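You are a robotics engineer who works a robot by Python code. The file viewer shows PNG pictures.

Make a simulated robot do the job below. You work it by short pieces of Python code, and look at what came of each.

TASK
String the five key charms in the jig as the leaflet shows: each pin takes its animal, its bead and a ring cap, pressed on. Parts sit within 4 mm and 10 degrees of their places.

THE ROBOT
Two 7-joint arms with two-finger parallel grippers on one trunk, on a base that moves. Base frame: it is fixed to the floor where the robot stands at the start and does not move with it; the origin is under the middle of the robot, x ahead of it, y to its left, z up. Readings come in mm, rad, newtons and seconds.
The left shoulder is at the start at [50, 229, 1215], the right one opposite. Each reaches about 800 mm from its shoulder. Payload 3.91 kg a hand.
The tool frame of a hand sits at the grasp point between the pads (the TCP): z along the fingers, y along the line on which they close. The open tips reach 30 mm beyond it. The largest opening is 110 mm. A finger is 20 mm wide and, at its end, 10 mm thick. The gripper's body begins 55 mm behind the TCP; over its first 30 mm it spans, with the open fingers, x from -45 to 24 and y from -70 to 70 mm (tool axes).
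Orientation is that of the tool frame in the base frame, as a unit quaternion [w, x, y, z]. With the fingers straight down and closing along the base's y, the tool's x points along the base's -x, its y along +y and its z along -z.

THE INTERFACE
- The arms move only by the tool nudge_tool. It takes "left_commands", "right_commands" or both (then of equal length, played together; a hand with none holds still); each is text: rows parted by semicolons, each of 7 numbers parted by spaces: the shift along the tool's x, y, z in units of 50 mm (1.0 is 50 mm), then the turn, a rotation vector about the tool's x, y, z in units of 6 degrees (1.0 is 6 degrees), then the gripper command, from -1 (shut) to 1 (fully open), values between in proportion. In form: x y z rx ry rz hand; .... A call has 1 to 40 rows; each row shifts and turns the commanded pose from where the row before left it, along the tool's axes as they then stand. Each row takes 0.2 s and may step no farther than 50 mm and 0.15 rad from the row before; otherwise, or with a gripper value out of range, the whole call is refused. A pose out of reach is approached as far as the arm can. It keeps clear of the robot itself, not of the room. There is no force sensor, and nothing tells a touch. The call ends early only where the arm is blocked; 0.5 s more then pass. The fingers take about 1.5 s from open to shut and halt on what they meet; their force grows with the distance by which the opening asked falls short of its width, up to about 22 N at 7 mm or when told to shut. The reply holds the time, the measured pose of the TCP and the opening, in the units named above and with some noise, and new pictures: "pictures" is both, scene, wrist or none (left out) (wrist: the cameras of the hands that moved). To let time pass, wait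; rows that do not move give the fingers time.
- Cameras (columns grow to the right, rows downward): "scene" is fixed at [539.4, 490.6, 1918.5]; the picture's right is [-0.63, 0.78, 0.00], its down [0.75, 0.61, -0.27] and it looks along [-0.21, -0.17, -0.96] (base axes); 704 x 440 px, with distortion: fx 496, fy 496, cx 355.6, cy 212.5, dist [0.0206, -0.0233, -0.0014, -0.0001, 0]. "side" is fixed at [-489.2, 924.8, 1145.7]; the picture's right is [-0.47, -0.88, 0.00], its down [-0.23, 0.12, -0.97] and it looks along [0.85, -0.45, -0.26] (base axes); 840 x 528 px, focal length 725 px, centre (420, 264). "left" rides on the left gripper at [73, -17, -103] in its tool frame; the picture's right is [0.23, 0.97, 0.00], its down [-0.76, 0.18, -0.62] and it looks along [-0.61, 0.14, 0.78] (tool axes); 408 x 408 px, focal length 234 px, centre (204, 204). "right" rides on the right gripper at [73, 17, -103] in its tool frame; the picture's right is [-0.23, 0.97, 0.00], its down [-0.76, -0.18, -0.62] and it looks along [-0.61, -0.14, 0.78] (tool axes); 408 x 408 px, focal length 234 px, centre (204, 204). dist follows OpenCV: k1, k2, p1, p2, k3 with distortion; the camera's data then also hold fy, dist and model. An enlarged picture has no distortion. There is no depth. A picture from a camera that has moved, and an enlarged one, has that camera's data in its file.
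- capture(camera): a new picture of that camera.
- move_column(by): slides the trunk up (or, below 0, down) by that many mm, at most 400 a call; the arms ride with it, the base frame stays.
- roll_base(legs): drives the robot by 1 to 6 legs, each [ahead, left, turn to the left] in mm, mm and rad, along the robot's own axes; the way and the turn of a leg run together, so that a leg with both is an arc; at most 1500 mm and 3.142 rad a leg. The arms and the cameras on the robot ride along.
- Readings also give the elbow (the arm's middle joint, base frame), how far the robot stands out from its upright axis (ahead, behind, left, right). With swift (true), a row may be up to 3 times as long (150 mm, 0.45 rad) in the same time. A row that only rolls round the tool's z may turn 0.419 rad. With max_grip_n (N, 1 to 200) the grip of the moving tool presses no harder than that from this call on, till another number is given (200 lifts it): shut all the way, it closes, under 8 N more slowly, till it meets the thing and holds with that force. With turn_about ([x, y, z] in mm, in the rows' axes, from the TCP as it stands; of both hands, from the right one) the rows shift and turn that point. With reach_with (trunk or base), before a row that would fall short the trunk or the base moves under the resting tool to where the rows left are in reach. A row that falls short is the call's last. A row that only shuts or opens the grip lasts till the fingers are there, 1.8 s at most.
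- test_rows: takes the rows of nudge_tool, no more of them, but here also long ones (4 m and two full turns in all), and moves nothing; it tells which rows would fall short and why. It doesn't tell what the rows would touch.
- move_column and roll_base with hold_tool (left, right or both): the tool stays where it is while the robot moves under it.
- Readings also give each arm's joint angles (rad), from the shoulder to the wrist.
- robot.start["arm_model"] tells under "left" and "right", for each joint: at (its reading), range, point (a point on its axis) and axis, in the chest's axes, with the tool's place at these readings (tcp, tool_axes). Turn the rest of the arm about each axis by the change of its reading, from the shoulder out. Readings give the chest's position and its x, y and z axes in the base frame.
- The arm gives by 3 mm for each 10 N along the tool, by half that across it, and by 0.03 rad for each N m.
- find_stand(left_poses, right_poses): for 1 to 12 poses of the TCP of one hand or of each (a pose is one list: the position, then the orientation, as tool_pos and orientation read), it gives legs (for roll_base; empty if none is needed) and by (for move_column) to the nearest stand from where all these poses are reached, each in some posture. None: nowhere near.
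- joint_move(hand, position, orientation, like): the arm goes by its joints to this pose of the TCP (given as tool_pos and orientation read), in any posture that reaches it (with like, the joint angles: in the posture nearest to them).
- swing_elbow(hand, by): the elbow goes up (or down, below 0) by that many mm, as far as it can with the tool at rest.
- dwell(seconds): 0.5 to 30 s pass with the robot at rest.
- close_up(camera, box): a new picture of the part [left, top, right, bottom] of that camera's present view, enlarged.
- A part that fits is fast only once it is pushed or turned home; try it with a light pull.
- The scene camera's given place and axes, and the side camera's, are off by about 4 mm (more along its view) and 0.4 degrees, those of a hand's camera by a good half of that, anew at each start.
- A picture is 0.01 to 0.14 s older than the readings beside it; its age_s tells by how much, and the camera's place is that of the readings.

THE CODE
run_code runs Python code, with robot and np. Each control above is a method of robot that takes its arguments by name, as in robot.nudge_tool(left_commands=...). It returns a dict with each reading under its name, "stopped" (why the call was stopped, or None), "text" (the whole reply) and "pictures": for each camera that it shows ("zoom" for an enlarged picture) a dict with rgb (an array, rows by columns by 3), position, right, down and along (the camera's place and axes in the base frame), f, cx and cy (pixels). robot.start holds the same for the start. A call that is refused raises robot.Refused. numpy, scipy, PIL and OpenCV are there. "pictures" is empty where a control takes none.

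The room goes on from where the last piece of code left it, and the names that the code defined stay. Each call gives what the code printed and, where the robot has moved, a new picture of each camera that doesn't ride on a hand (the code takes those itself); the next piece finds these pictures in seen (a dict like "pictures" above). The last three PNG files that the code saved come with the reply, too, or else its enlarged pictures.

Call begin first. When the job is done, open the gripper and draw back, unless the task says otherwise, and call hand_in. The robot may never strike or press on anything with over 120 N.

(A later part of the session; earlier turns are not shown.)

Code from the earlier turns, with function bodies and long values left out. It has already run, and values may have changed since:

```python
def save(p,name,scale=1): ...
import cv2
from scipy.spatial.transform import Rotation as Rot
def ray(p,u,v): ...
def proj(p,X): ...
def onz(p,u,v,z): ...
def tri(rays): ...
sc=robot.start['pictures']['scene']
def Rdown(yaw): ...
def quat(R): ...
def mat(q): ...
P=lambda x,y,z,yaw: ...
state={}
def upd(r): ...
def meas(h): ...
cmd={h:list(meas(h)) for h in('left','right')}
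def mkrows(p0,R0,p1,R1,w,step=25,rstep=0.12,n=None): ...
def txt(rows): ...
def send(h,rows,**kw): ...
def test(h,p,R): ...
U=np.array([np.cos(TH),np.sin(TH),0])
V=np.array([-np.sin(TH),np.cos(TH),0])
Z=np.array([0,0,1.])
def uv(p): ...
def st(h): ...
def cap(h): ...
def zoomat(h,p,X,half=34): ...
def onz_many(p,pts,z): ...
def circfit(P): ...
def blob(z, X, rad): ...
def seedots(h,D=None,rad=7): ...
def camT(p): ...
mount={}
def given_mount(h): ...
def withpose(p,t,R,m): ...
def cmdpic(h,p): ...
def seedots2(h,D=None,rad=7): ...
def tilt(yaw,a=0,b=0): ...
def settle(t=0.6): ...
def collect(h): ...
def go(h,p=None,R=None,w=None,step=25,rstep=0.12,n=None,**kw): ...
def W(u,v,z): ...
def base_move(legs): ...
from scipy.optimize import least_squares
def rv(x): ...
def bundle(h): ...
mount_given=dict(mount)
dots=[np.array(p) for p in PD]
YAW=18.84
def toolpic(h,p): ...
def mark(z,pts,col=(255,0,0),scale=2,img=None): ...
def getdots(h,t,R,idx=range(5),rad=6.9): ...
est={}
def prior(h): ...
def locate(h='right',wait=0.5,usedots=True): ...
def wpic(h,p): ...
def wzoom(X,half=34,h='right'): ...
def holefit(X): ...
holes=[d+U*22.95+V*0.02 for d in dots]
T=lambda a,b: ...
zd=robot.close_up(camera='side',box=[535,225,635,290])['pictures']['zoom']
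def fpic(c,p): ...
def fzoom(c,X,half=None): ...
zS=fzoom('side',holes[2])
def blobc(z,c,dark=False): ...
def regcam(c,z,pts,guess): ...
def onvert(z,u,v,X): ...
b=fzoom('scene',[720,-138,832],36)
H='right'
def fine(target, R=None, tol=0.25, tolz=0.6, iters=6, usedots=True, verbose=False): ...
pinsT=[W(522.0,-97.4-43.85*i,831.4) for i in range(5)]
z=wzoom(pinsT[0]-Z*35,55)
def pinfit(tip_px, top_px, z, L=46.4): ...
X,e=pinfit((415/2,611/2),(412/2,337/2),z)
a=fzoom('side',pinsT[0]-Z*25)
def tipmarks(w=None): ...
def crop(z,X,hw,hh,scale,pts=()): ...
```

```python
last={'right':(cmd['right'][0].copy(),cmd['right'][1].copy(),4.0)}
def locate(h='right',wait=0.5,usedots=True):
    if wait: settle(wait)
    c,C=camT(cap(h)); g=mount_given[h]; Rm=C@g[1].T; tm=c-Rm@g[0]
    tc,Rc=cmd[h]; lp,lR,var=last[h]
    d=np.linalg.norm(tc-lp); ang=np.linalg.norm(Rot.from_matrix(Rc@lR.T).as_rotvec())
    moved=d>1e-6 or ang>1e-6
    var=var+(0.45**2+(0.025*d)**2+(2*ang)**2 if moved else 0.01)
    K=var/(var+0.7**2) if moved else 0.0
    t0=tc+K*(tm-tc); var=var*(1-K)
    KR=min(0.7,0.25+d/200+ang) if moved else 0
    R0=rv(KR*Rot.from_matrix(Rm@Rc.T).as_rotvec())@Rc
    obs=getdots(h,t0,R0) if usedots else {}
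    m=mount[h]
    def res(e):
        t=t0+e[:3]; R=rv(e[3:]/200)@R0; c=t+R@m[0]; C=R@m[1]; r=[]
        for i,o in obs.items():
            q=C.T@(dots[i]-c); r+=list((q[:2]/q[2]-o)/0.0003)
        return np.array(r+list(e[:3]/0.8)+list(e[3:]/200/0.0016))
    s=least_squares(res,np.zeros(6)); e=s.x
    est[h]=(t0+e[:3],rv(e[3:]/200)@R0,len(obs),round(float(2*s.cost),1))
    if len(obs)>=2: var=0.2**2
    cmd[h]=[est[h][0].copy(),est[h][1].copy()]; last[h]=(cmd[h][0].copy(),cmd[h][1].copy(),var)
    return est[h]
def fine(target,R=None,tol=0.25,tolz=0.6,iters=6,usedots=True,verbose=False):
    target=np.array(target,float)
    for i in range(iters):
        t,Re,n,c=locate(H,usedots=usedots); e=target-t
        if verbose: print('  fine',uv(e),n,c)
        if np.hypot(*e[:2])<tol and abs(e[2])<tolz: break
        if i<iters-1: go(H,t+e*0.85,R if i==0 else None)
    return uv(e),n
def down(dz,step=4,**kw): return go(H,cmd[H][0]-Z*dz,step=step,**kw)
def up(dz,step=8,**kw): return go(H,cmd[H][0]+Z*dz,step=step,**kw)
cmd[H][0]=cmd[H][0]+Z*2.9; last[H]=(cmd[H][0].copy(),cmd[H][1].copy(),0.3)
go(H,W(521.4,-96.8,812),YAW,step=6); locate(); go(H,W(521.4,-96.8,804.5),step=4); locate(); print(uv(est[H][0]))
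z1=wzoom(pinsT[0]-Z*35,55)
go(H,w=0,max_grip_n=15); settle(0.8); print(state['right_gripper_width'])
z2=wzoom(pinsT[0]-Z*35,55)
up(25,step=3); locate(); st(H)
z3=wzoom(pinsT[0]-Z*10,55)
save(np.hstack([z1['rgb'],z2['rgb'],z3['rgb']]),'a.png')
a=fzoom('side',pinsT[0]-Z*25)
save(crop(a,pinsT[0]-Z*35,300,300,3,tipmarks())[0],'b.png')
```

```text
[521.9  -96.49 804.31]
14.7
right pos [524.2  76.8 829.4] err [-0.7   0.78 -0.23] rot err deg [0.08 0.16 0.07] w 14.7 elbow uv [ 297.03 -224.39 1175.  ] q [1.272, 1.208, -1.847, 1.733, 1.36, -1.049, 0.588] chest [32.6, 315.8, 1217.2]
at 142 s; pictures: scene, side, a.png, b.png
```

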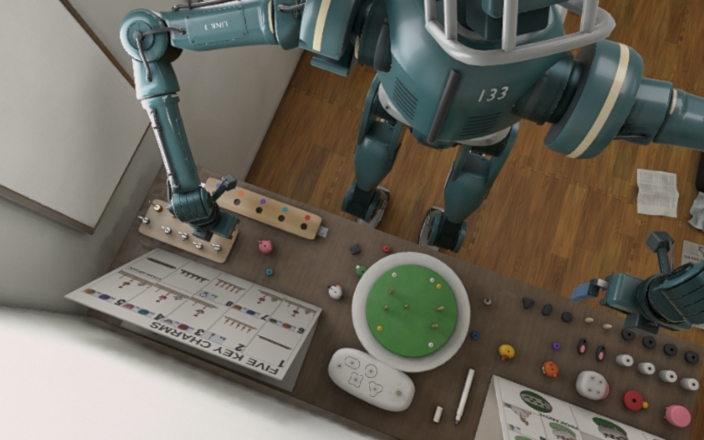

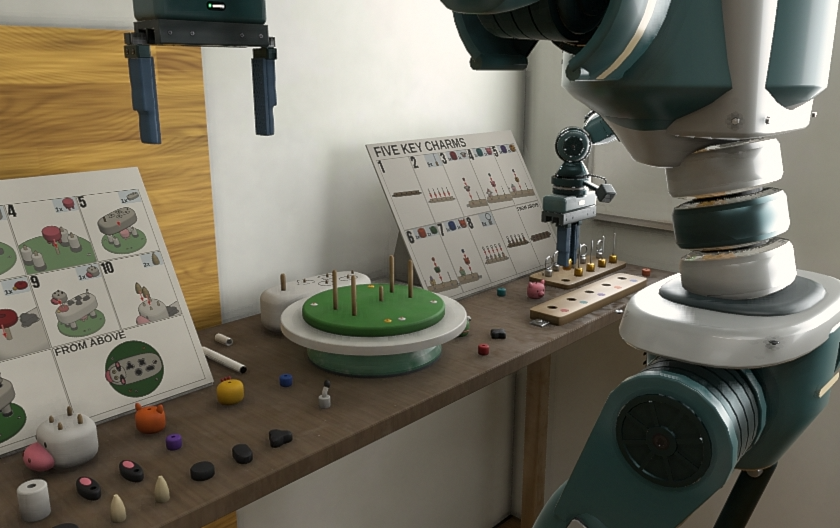

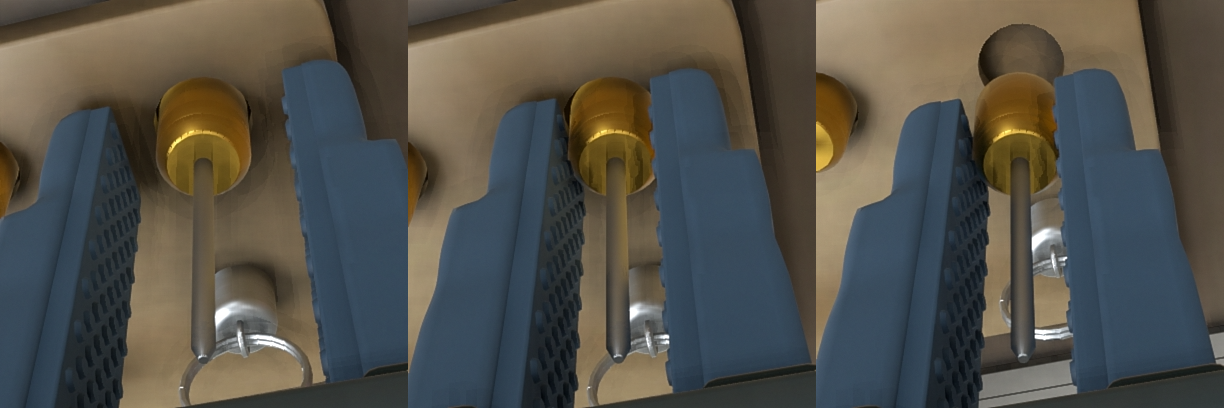

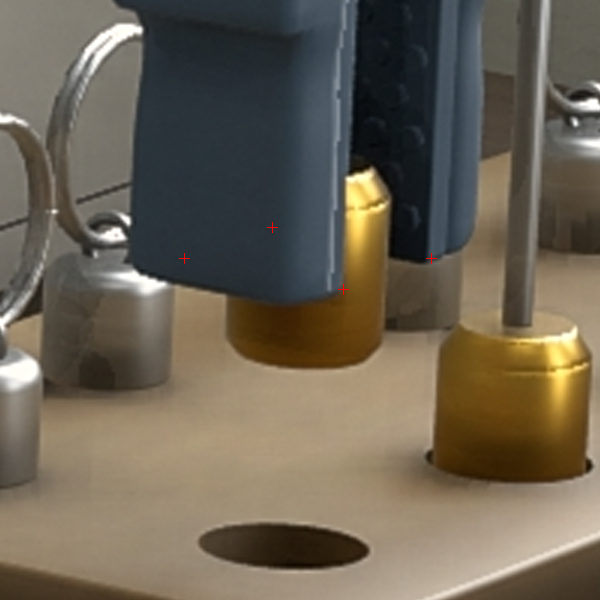

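```python
def topool(z):  # re-express a world-posed hand picture in the tool frame
    return toolpic(H,z)
zt=topool(z3)
def pin_in_tool(zt,tip,top,L=46.4):
    o,d1=ray(zt,*tip); o,d2=ray(zt,*top); A=np.c_[d1,-d2]; s=np.linalg.lstsq(A,-Z*L,rcond=None)[0]
    return o+d2*s[1],np.linalg.norm(A@s+Z*L)
print(pin_in_tool(zt,(206.5,358.5),(202.5,165.5)), onz(zt,202.5,165.5,19.5),onz(zt,206.5,358.5,19.5-46.4))
up(15)
ptop=onz(zt,202.5,165.5,19.5)
R0=Rdown(YAW)
def tcp_for(world,tool,R=None): return np.array(world)-(R0 if R is None else R)@np.array(tool)
pb=ptop+[0,0,20]
go(H,tcp_for(holes[0]+Z*28,pb),YAW); locate(); go(H,tcp_for(holes[0]+Z*6,pb),YAW,step=6)
print(fine(tcp_for(holes[0]+Z*2,pb),YAW,verbose=True))
def circle(c,r,n=24): return [np.array(c)+r*np.array([np.cos(a),np.sin(a),0]) for a in np.linspace(0,2*np.pi,n,endpoint=False)]
def dotmark(z,pts,col=(255,0,0),scale=2,img=None):
    im=cv2.resize(z['rgb'],None,fx=scale,fy=scale,interpolation=cv2.INTER_CUBIC) if img is None else img
    for X in pts:
        c=proj(z,X)*scale-0.5; cv2.circle(im,(int(round(c[0]*8)),int(round(c[1]*8))),10,col,-1,cv2.LINE_AA,3)
    return im
def cut(im,z,X,hw,hh,scale):
    c=(proj(z,np.array(X,float))*scale).astype(int)
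    x0=int(np.clip(c[0]-hw,0,max(0,im.shape[1]-2*hw))); y0=int(np.clip(c[1]-hh,0,max(0,im.shape[0]-2*hh)))
    return im[y0:y0+2*hh,x0:x0+2*hw]
def twoview(X,pts,name='a.png',hw=300,hh=300,pts2=()):
    z=wzoom(X); a=fzoom('side',X)
    i1=dotmark(z,pts2,(0,255,0),2,dotmark(z,pts,scale=2)); i2=dotmark(a,pts2,(0,255,0),4,dotmark(a,pts,scale=4))
    save(np.hstack([cut(i1,z,X,hw,hh,2),cut(i2,a,X,hw,hh,4)]),name); return z,a
t,R=est[H][:2]; B=t+R@pb
twoview(B+Z*6,circle(B+Z*1.5,8)+circle(B+Z*17,8)+[B+Z*20]);
```

```text
(array([-0.37, -0.32, 19.56]), np.float64(0.4166880691921491)) [-0.33 -0.31 19.5 ] [ -0.4   0.1 -26.9]
  fine [-1.13 -0.06 -4.18] 3 2.3
  fine [ 0.95  0.79 -1.01] 3 5.4
  fine [-1.09  0.02  0.15] 3 2.1
  fine [0.03 0.42 0.36] 3 0.7
  fine [-0.09  0.4  -0.51] 3 0.6
  fine [ 0.28 -0.56 -0.43] 3 0.7
(array([ 0.28, -0.56, -0.43]), 3)
at 153 s; pictures: scene, side, a.png
```

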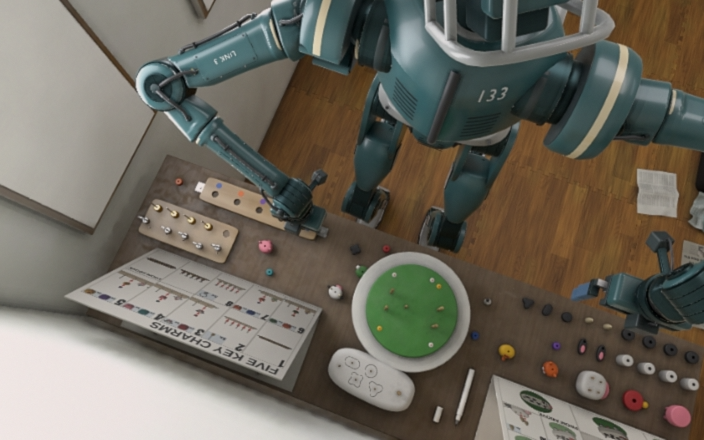

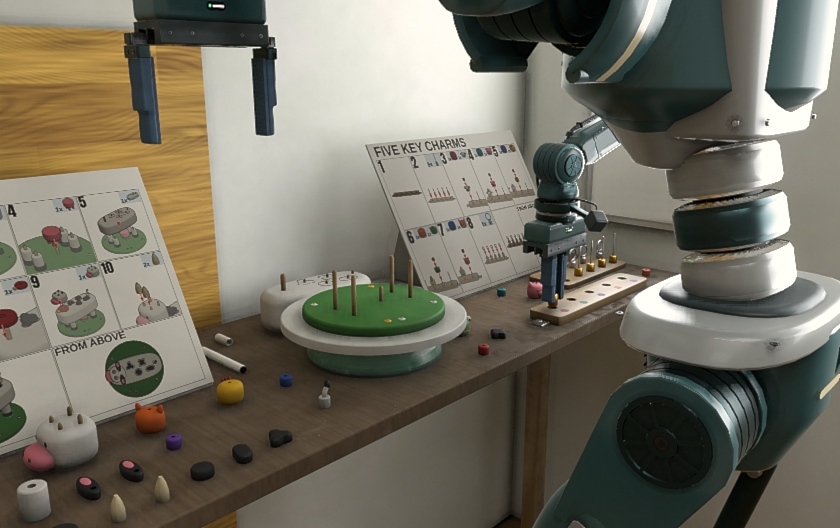

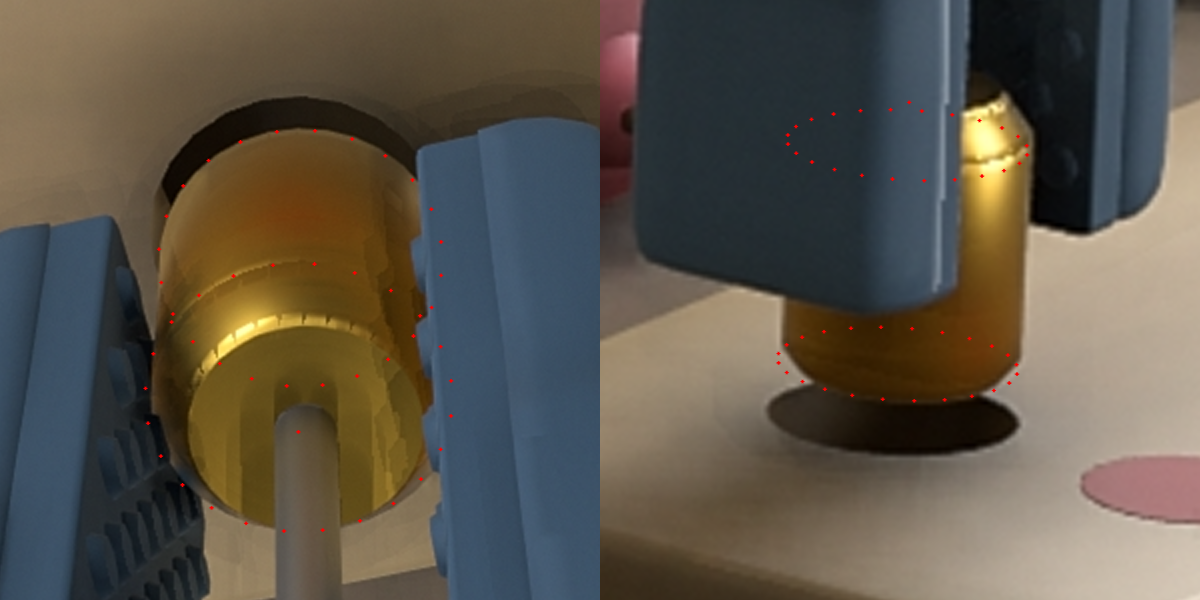

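```python
def fine(target,R=None,tol=0.3,tolz=0.8,iters=10,usedots=True,verbose=False,tool=(0,0,0),gain=0.6):
    target=np.array(target,float); log=[]
    for i in range(iters):
        t,Re,n,c=locate(H,usedots=usedots); e=target-(t+Re@np.array(tool,float)); log.append(np.round(uv(e),2).tolist())
        if np.hypot(*e[:2])<tol and abs(e[2])<tolz: break
        if i<iters-1: go(H,t+e*(gain if np.linalg.norm(e)<2.5 else 0.9))
    if verbose: print('  fine',log)
    return uv(e),n
pb=np.array([-0.3,0.1,38.8])
print(fine(holes[0]+Z*2.5,tool=pb,verbose=True))
down(5,step=1); locate(); t,R=est[H][:2]; print(uv(t+R@pb-holes[0]))
twoview(holes[0]+Z*6,circle(holes[0],8.4),pts2=tipmarks());
```

```text
fine [[0.31, -0.65, -0.64], [0.27, -0.62, -0.65], [0.0, 0.36, 0.36], [-0.05, 0.35, 0.34], [-0.11, 0.34, -0.65], [-0.05, 0.36, -0.63], [0.32, -0.63, 0.49], [0.27, -0.55, 0.44], [0.27, -0.55, 0.46], [-0.1, 0.42, -0.55]]
(array([-0.1 ,  0.42, -0.55]), 3)
[ 0.58 -0.39 -1.83]
at 163 s; pictures: scene, side, a.png
```

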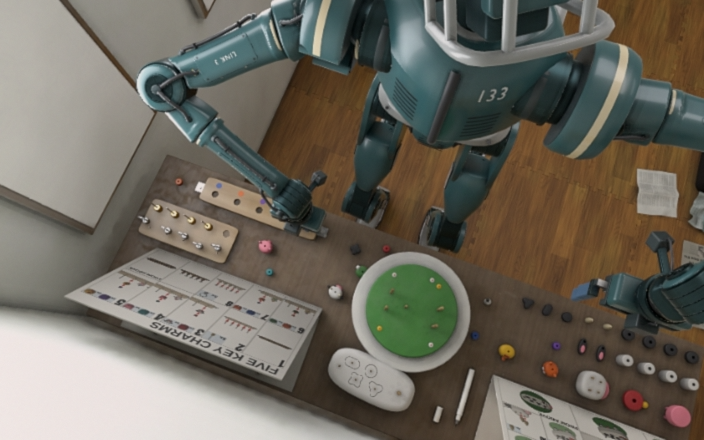

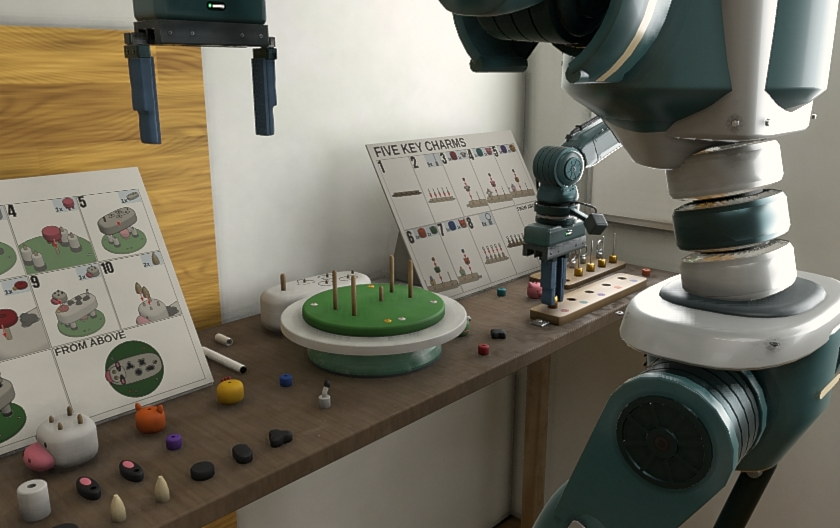

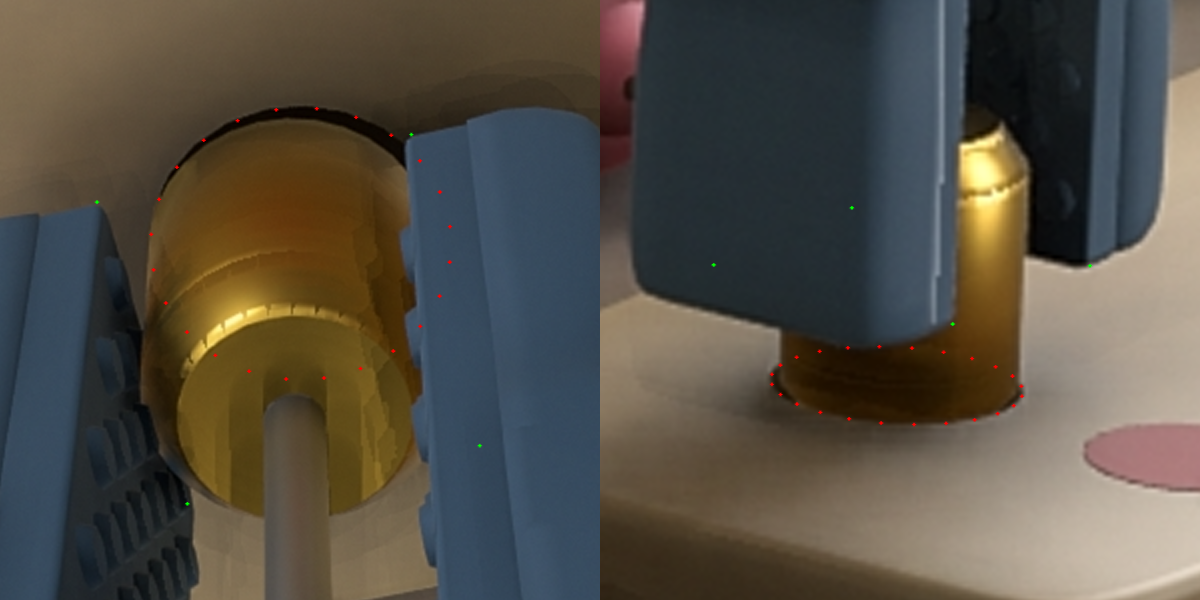

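```python
down(6.5,step=1); locate(); t,R=est[H][:2]; print(uv(t+R@pb-holes[0]), 'tips',t[2]-28.6-776)
a1=fzoom('side',holes[0])
go(H,w=26); settle(0.6); a2=fzoom('side',holes[0])
up(70); locate()
a3=fzoom('side',holes[0])
X=holes[0]+Z*25
save(np.hstack([cut(dotmark(a,[holes[0]+Z*h_ for h_ in(8,10,12,54.4)],scale=2.5),a,X,200,350,2.5) for a in(a1,a2,a3)]),'a.png')
```

```text
[ 0.64 -0.37 -8.7 ] tips 1.4509551093251503
at 170 s; pictures: scene, side, a.png
```

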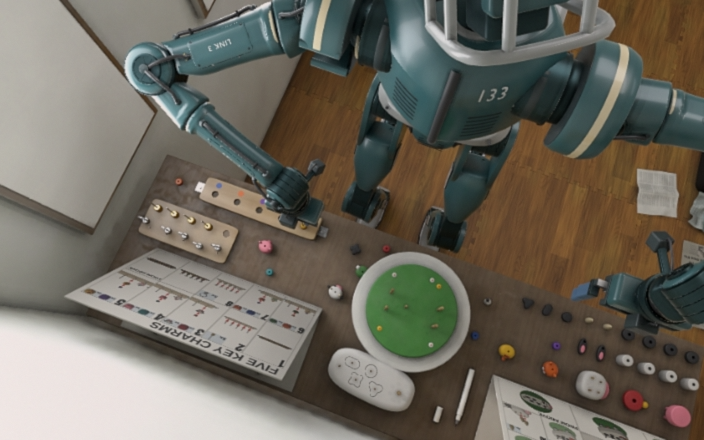

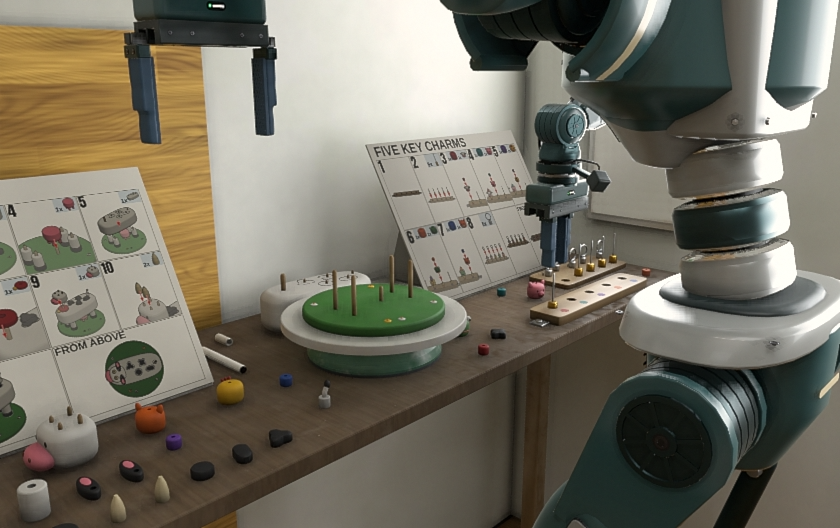

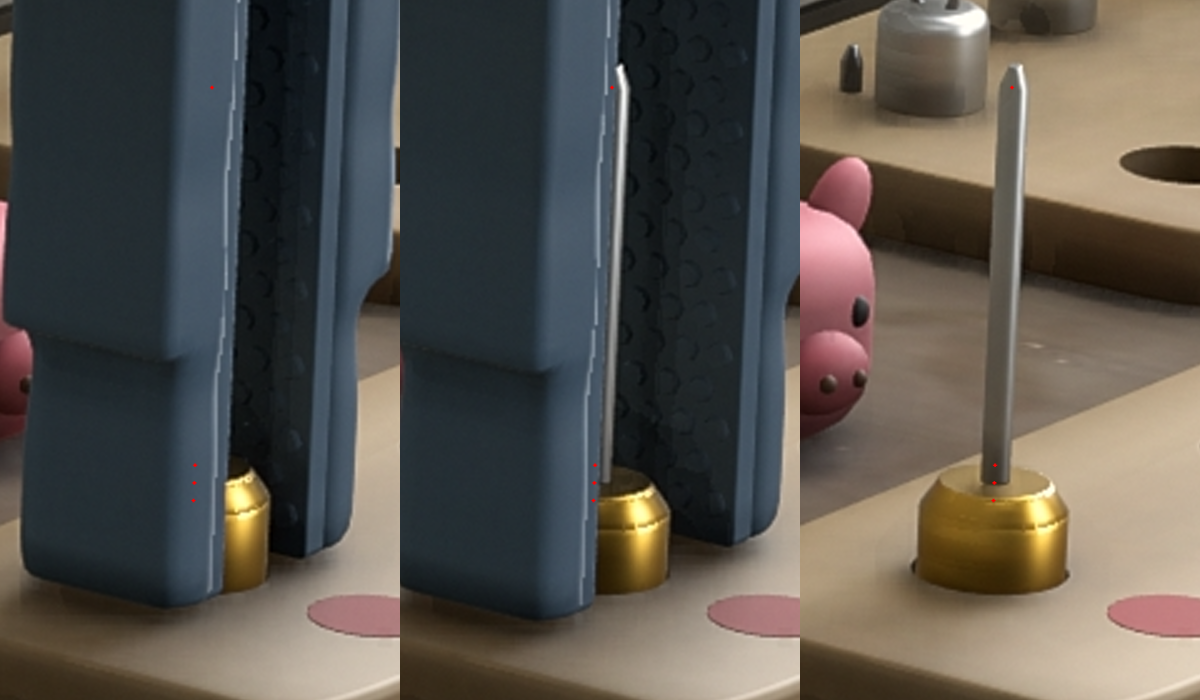

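```python
def brass_in_tool(zb):
    # fit x,y of a vertical 16 mm cylinder to the brass outline, bottom at tool z=zb
    z=toolpic(H,zoomat(H,toolpic(H,cap(H)),np.array([0,0,25.])))
    hsv=cv2.cvtColor(cv2.GaussianBlur(z['rgb'],(0,0),1),cv2.COLOR_RGB2HSV)
    return z,hsv
def fetch_pin(i):
    P=pinsT[i]*[1,1,0]-U*0.6+V*0.5
    go(H,P+Z*880,YAW,w=28); locate(usedots=False)
    go(H,P+Z*835,YAW,step=10); locate(usedots=False)
    go(H,P+Z*812,step=6); locate(usedots=False)
    go(H,P+Z*804.5,step=4); locate(usedots=False); zg=est[H][0][2]
    go(H,w=0,max_grip_n=15); settle(0.8); print('grip',state['right_gripper_width'],'z',zg)
    assert 13<state['right_gripper_width']<17
    up(12,step=3); up(62); locate(usedots=False)
    pb=np.array([-0.3,0.1,38.8+zg-804.3])
    go(H,tcp_for(holes[i]+Z*64,pb),YAW); locate(); go(H,tcp_for(holes[i]+Z*12,pb),YAW,step=8); locate(); go(H,tcp_for(holes[i]+Z*4,pb),step=3)
    print(fine(holes[i]+Z*3,tool=pb,tol=0.55,iters=6,verbose=True))
    t,R=est[H][:2]; B=t+R@pb
    twoview(B+Z*6,circle(B+Z*2,8)+circle(B+Z*17,8)+[B+Z*20],pts2=circle(holes[i],8.4)); return pb
def set_pin(i,pb):
    t,R=est[H][:2]
    down(t[2]-28.6-776-5,step=1); locate(); t,R=est[H][:2]; print(uv(t+R@pb-holes[i]))
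    down(t[2]-28.6-776-1.6,step=1); locate(); t,R=est[H][:2]; print(uv(t+R@pb-holes[i]),'tips',t[2]-28.6-776)
    go(H,w=26); settle(0.6); up(75); locate()
pb=fetch_pin(1)
```

```text
grip 14.5 z 805.1650022259225
  fine [[-0.06, -0.26, -1.05], [-0.35, 0.77, -0.0], [0.04, -0.18, 0.03]]
(array([ 0.04, -0.18,  0.03]), 4)
at 194 s; pictures: scene, side, a.png
```

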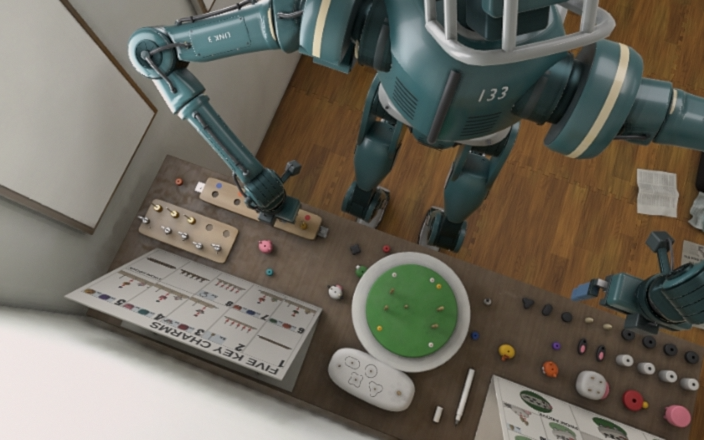

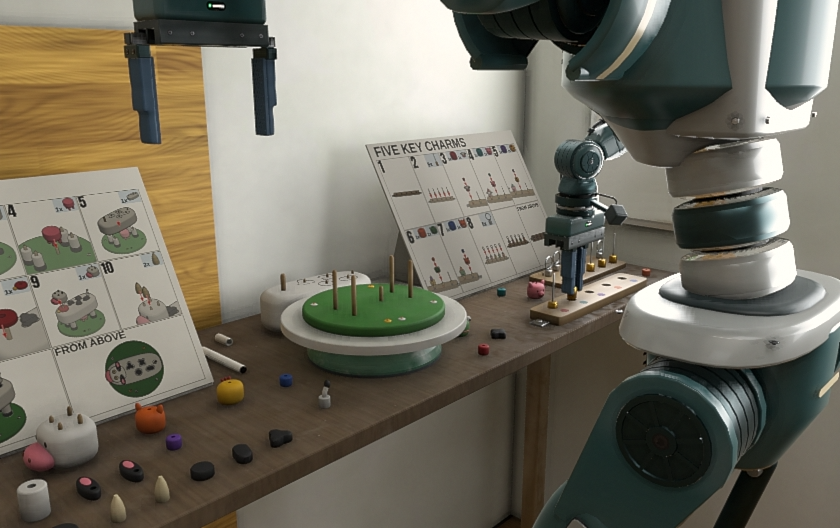

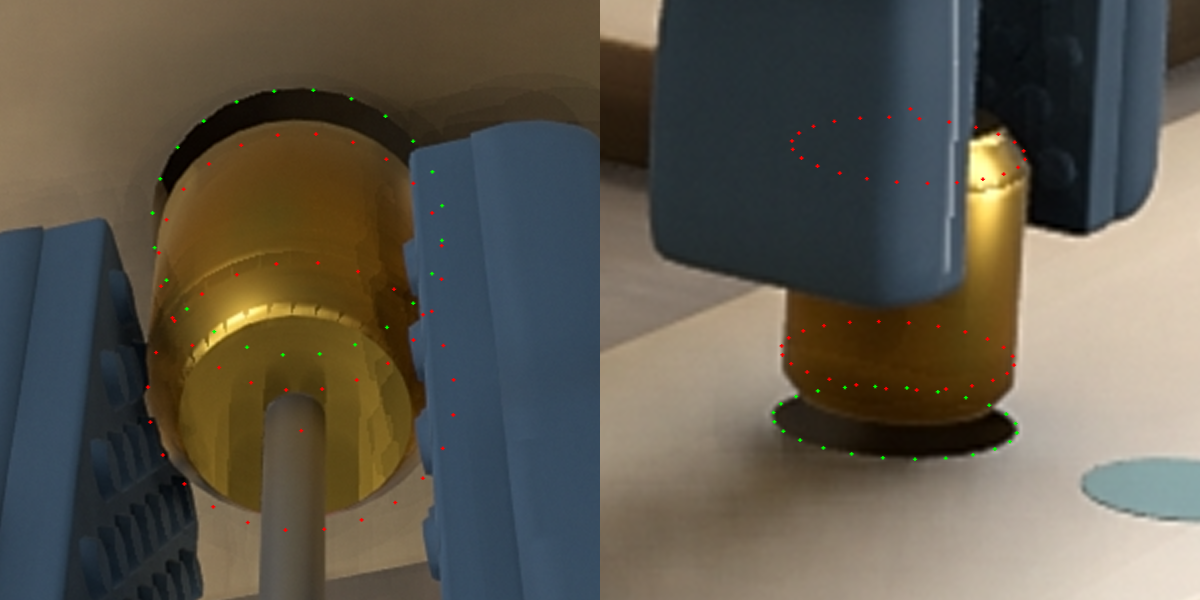

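```python
def set_pin(i,pb):
    t,R=est[H][:2]; zend=max(776+28.6+1.6,776-9.3+pb[2])
    down(t[2]-zend-3.5,step=1); locate(); t,R=est[H][:2]; print(uv(t+R@pb-holes[i]))
    down(t[2]-zend,step=1); locate(); t,R=est[H][:2]; print(uv(t+R@pb-holes[i]),'tips',t[2]-28.6-776)
    go(H,w=26); settle(0.6); up(75); locate()
set_pin(1,pb+[0,0,1.1])
pb=fetch_pin(2)
```

```text
[ 0.56  0.26 -5.45]
[-0.23 -0.03 -9.94] tips 2.176018305839989
grip 14.7 z 804.8663335367454
  fine [[-0.42, 0.32, -1.23], [-0.42, 0.32, -0.19]]
(array([-0.42,  0.32, -0.19]), 4)
at 226 s; pictures: scene, side, a.png
```

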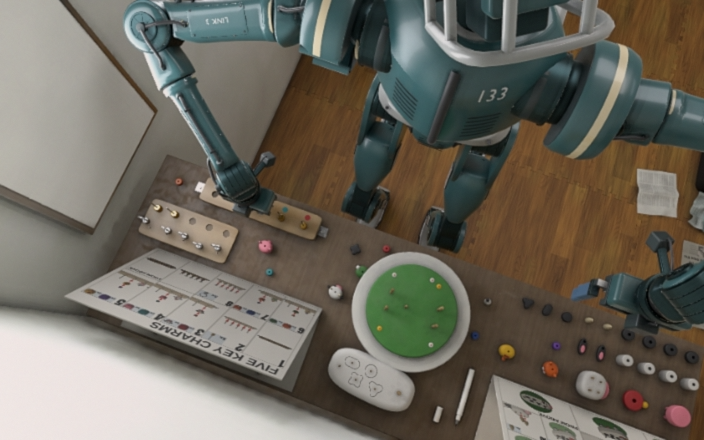

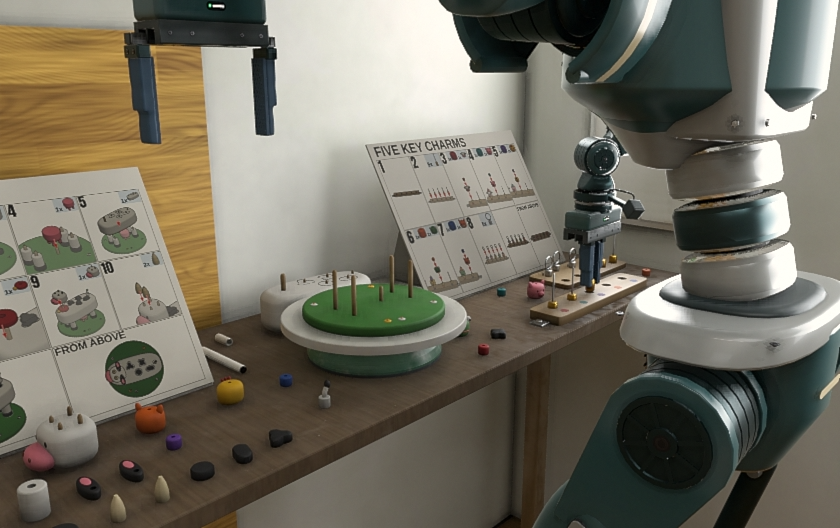

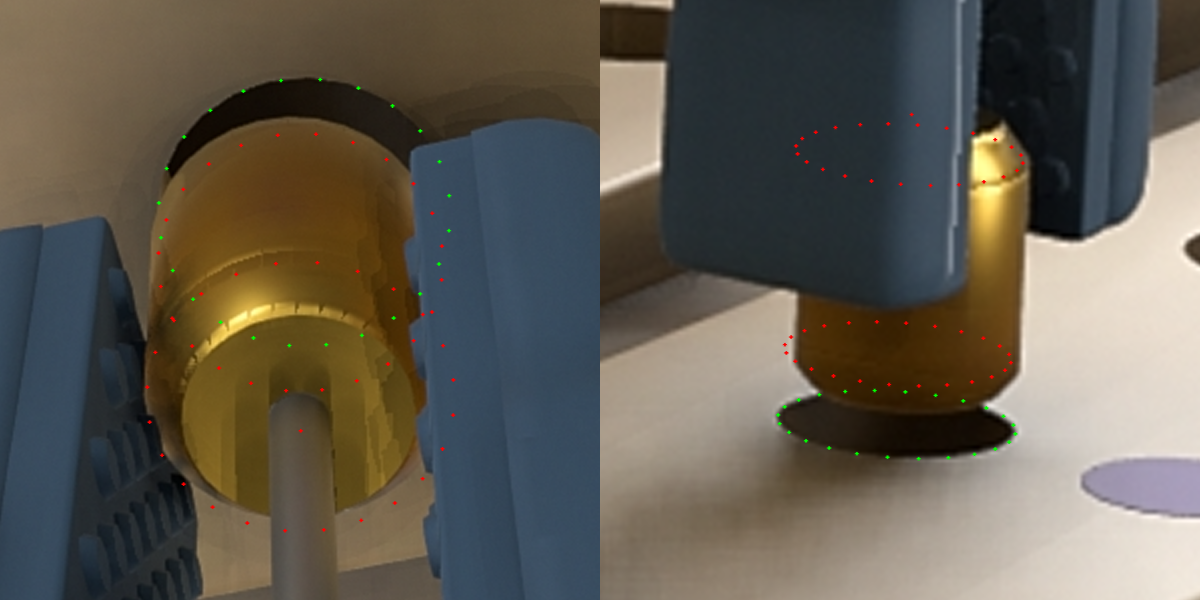

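```python
go(H,cmd[H][0]+V*0.5); locate()
set_pin(2,pb+[0.6,-0.2,0.4])
pb=fetch_pin(3)
```

```text
[-0.61 -0.34 -5.93]
[-0.54 -0.45 -9.34] tips 1.7782671557220056
grip 14.5 z 804.711559262347
  fine [[0.48, -0.25, -1.15], [-0.47, -0.59, -0.13], [-0.48, -0.58, -0.16], [0.52, -0.23, -0.13], [0.11, 0.77, -0.11], [-0.89, 0.45, -0.13]]
(array([-0.89,  0.45, -0.13]), 3)
at 261 s; pictures: scene, side, a.png
```

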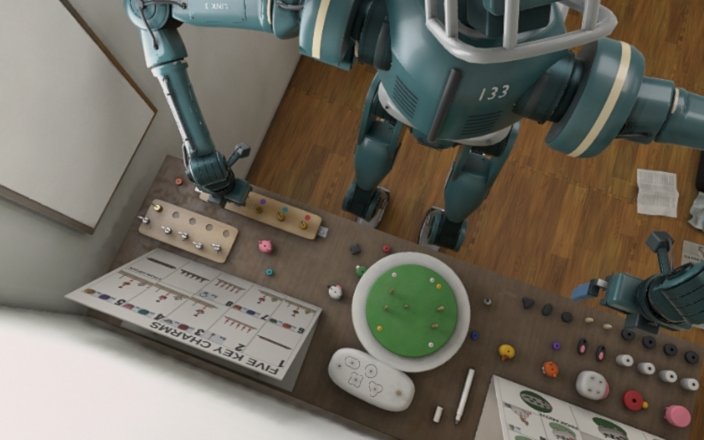

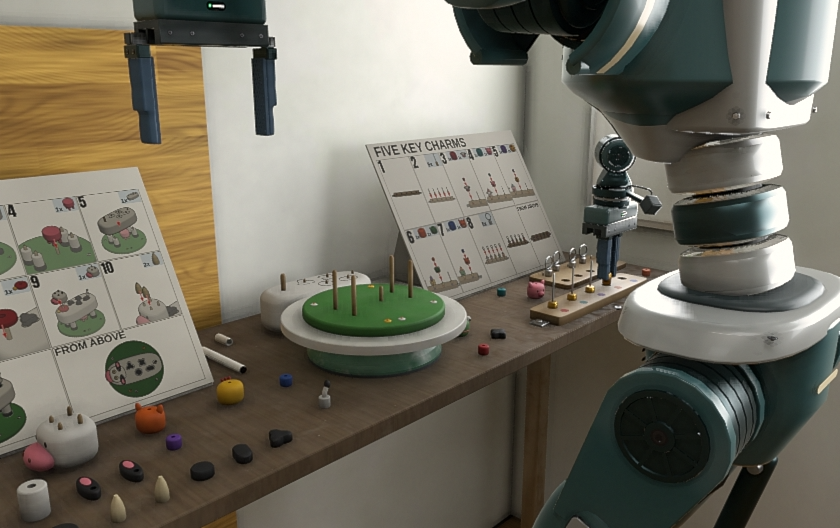

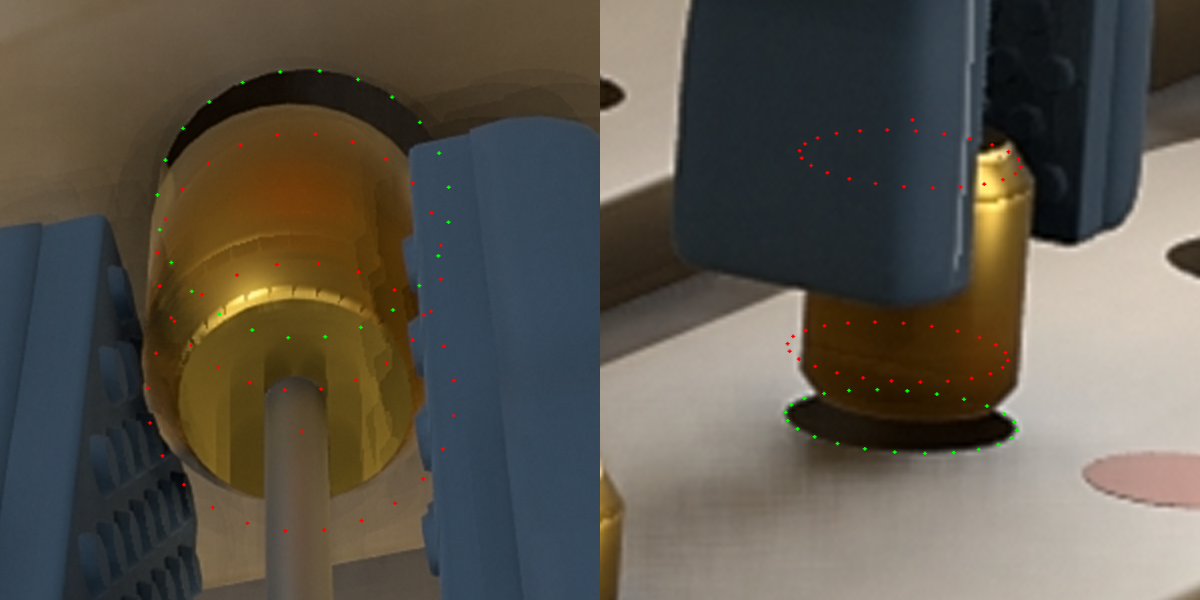

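```python
go(H,cmd[H][0]+V*0.4); locate()
set_pin(3,pb+[1.0,-0.2,1.2])
go(H,pinsT[4]*[1,1,0]+Z*880+V*15,YAW,w=28); locate(usedots=False); st(H)
b=fzoom('scene',W(530,-330,920),60); save(b,'b.png',1.3)
```

```text
[-0.55  0.01 -5.62]
[-0.43 -0.06 -8.93] tips 2.8332833857410833
right pos [578.5 -73.9 882.7] err [0.66 2.14 1.01] rot err deg [-0.12  0.18 -0.17] w 27.9 elbow uv [ 246.01 -240.83 1186.  ] q [1.189, 1.398, -1.576, 1.429, 1.555, -1.187, 0.031] chest [31.4, 315.6, 1213.7]
at 274 s; pictures: scene, side, b.png
```

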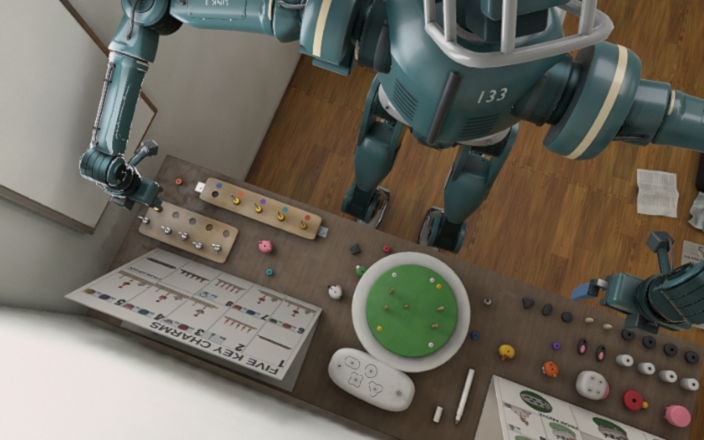

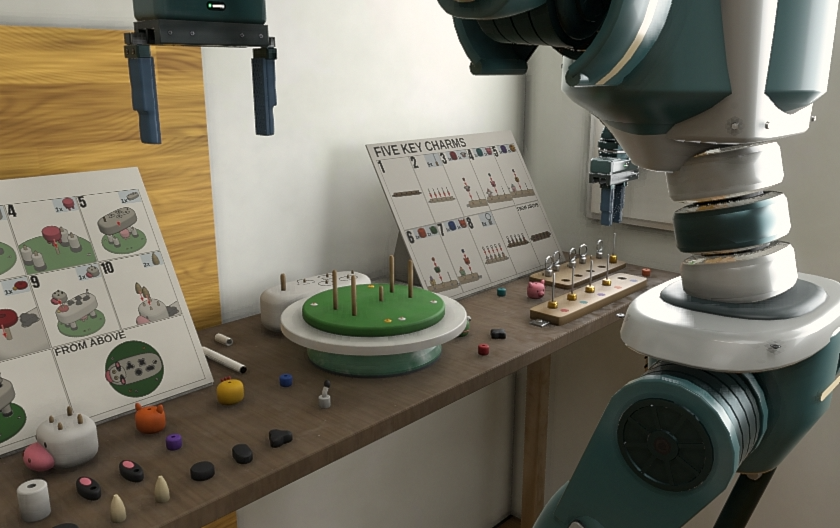

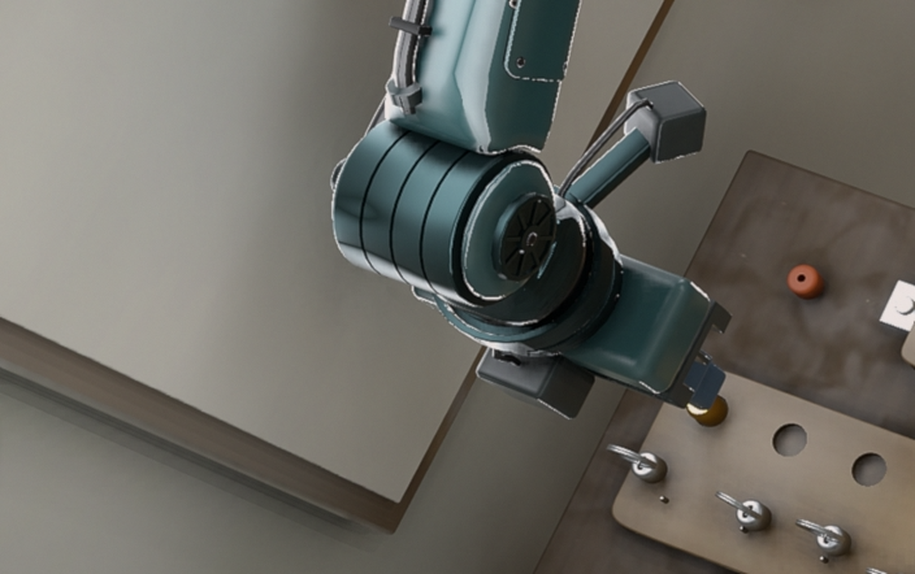

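```python
go(H,pinsT[4]*[1,1,0]+Z*880+V*1,step=3); locate(usedots=False); st(H)
pb=fetch_pin(4)
```

```text
right pos [580.  -87.5 880. ] err [0.14 0.85 0.67] rot err deg [-0.07  0.17 -0.18] w 27.9 elbow uv [ 243.51 -241.04 1183.7 ] q [1.178, 1.398, -1.573, 1.386, 1.571, -1.178, -0.016] chest [31.4, 315.6, 1213.7]
grip 14.3 z 804.0135204904368
  fine [[-0.73, -0.58, -1.22], [-0.7, -0.62, -0.18], [0.33, -0.26, -0.13]]
(array([ 0.33, -0.26, -0.13]), 2)
at 295 s; pictures: scene, side, a.png
```

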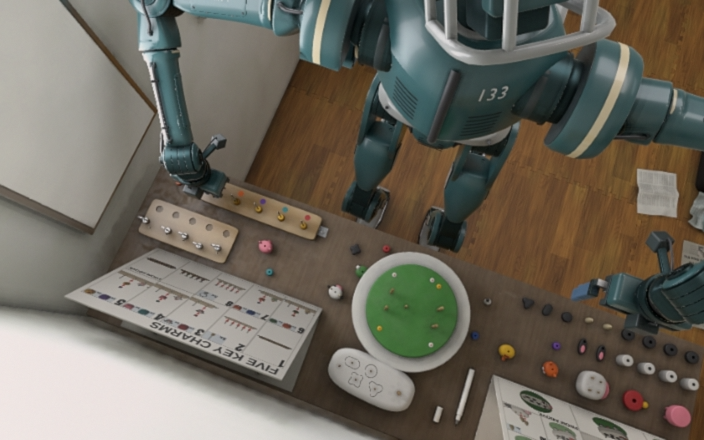

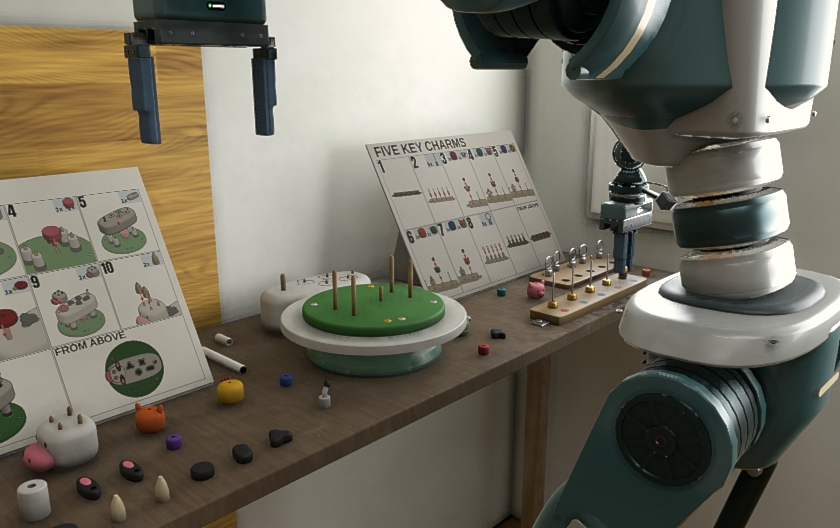

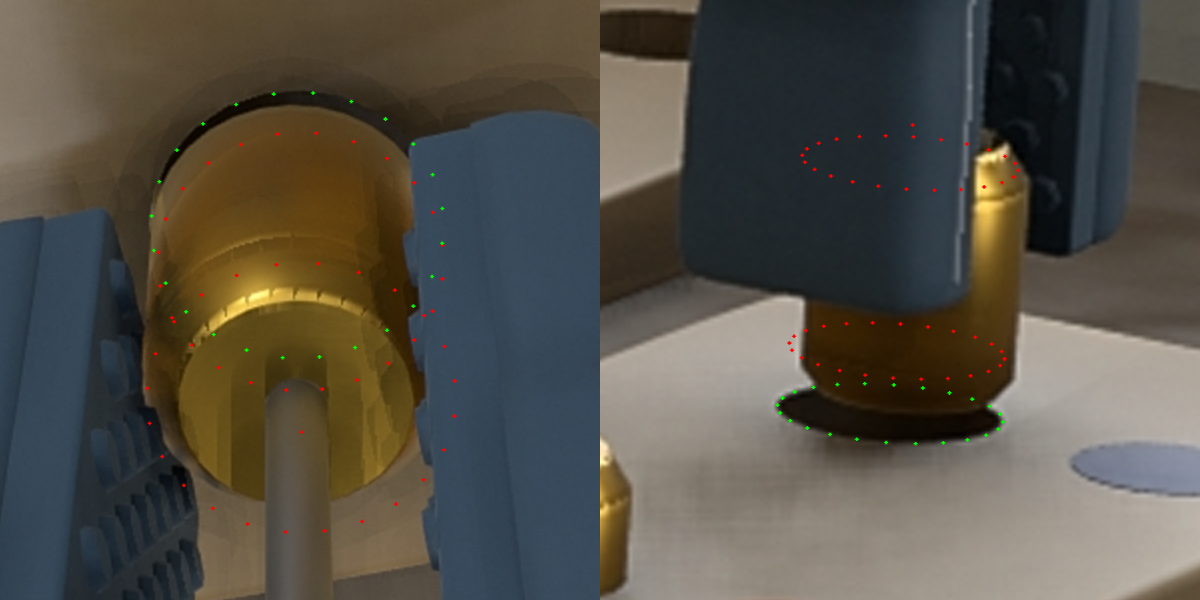

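```python
pb=pb+[1.1,-0.2,1.0]
print(fine(holes[4]+Z*2.5,tool=pb,tol=0.62,iters=6,verbose=True))
set_pin(4,pb)
go(H,W(450,-100,900),w=60); go(H,W(470,100,920)); 
cowP=onz(fpic('scene',sc),336,290,785); print(uv(cowP))
go(H,cowP*[1,1,0]+Z*880-U*15); locate()
a=fzoom('side',holes[2]+Z*25); save(dotmark(a,[h_+Z*56.8 for h_ in holes]+[h_+Z*10.3 for h_ in holes],scale=1.5),'a.png')
z=wzoom(cowP); save(z,'b.png',2)
```

```text
fine [[1.38, -0.05, 0.34], [0.02, 0.47, 0.45]]
(array([0.02, 0.47, 0.45]), 2)
[-0.15 -0.42 -6.39]
[-0.48  0.39 -9.51] tips 1.3582317295623625
[556.49 197.32 785.  ]
at 311 s; pictures: scene, side, a.png, b.png
```

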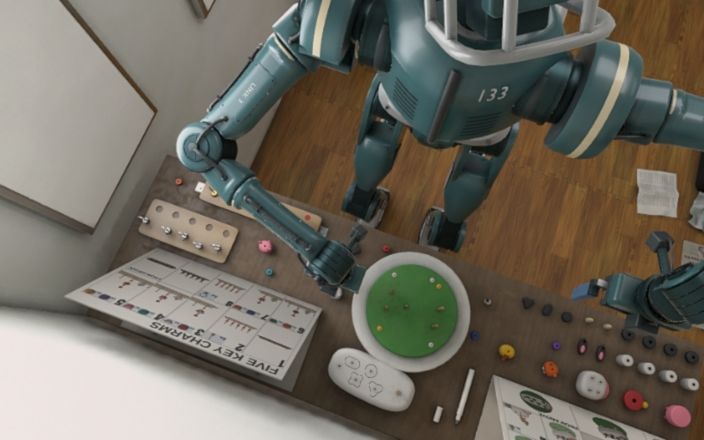

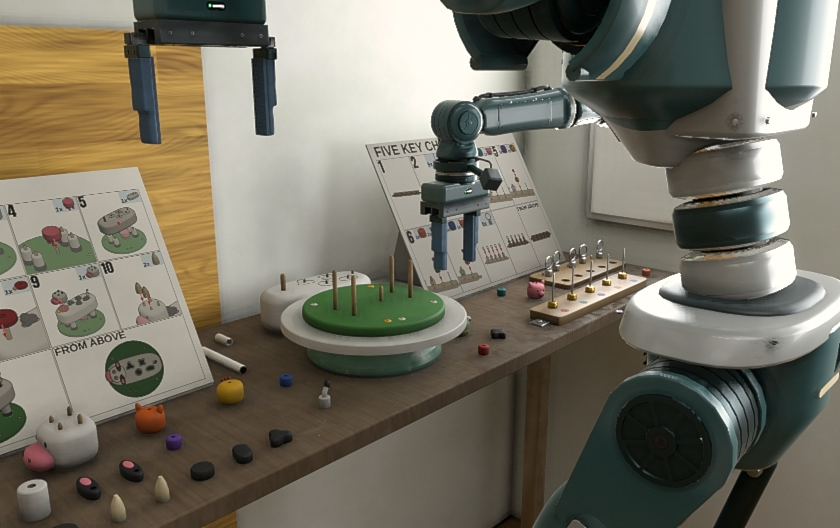

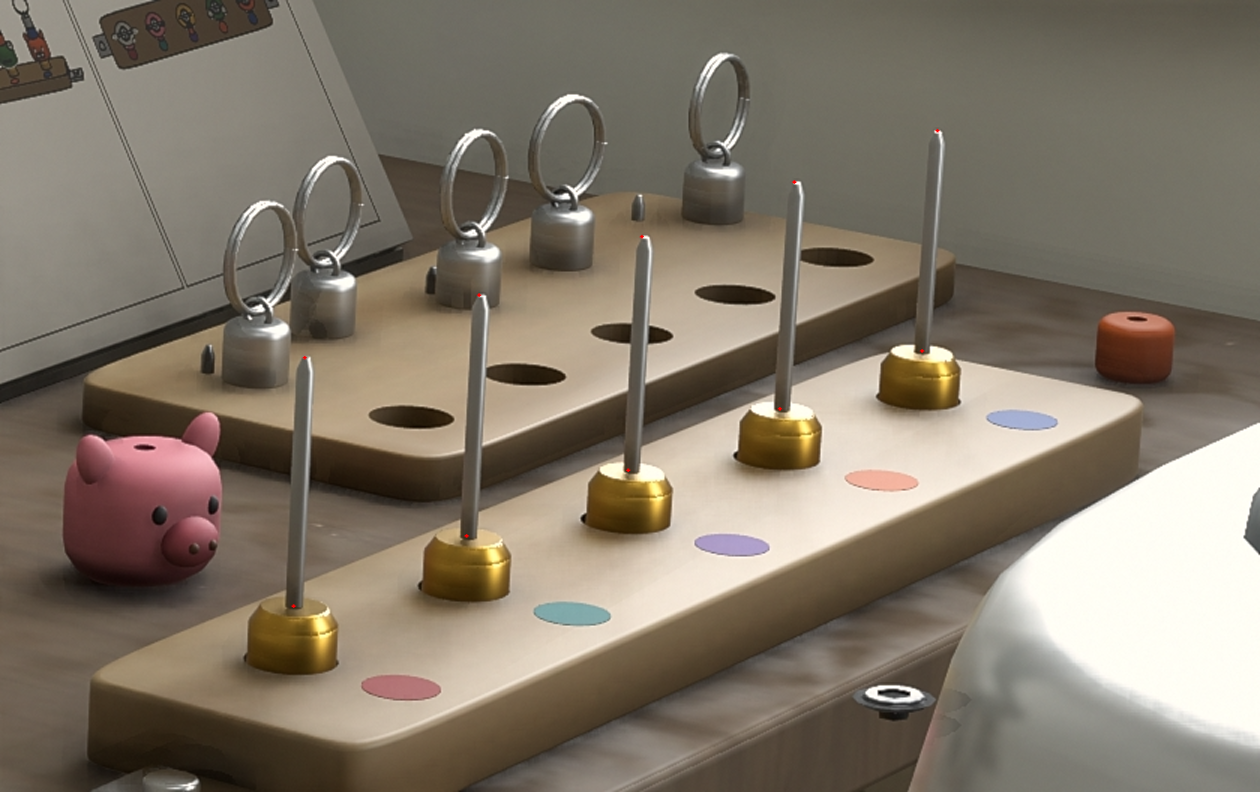

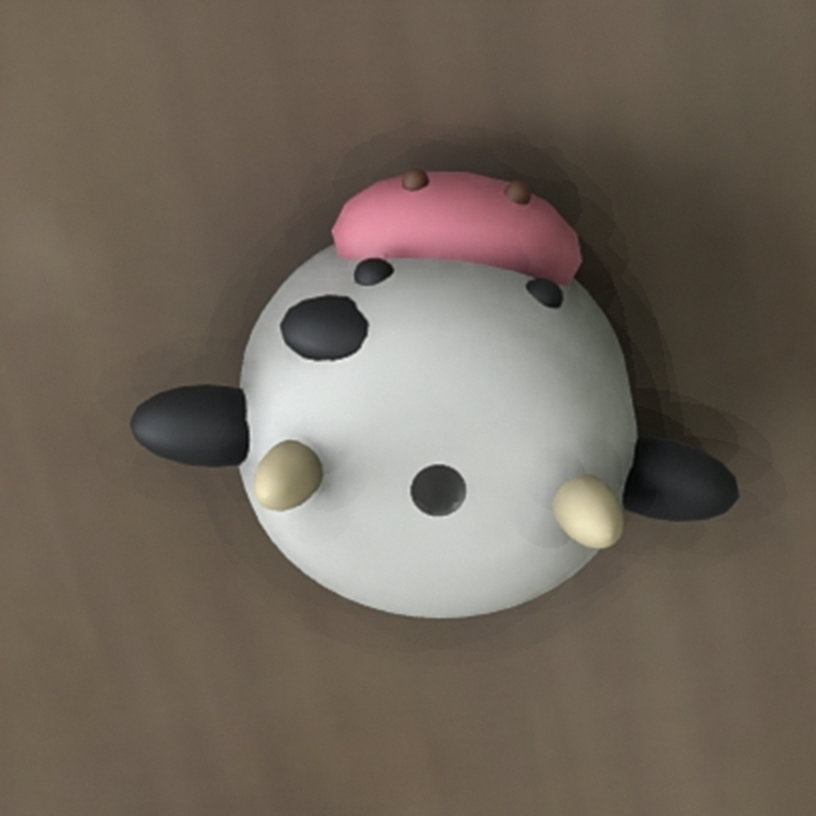

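```python
zc1=z
go(H,cowP*[1,1,0]+Z*850-U*85-V*25,YAW); locate(); zc2=wzoom(cowP); save(zc2,'b.png',2)
p=cap(H); save(p,'a.png',2)
```

```text
at 313 s; pictures: scene, side, b.png, a.png
```

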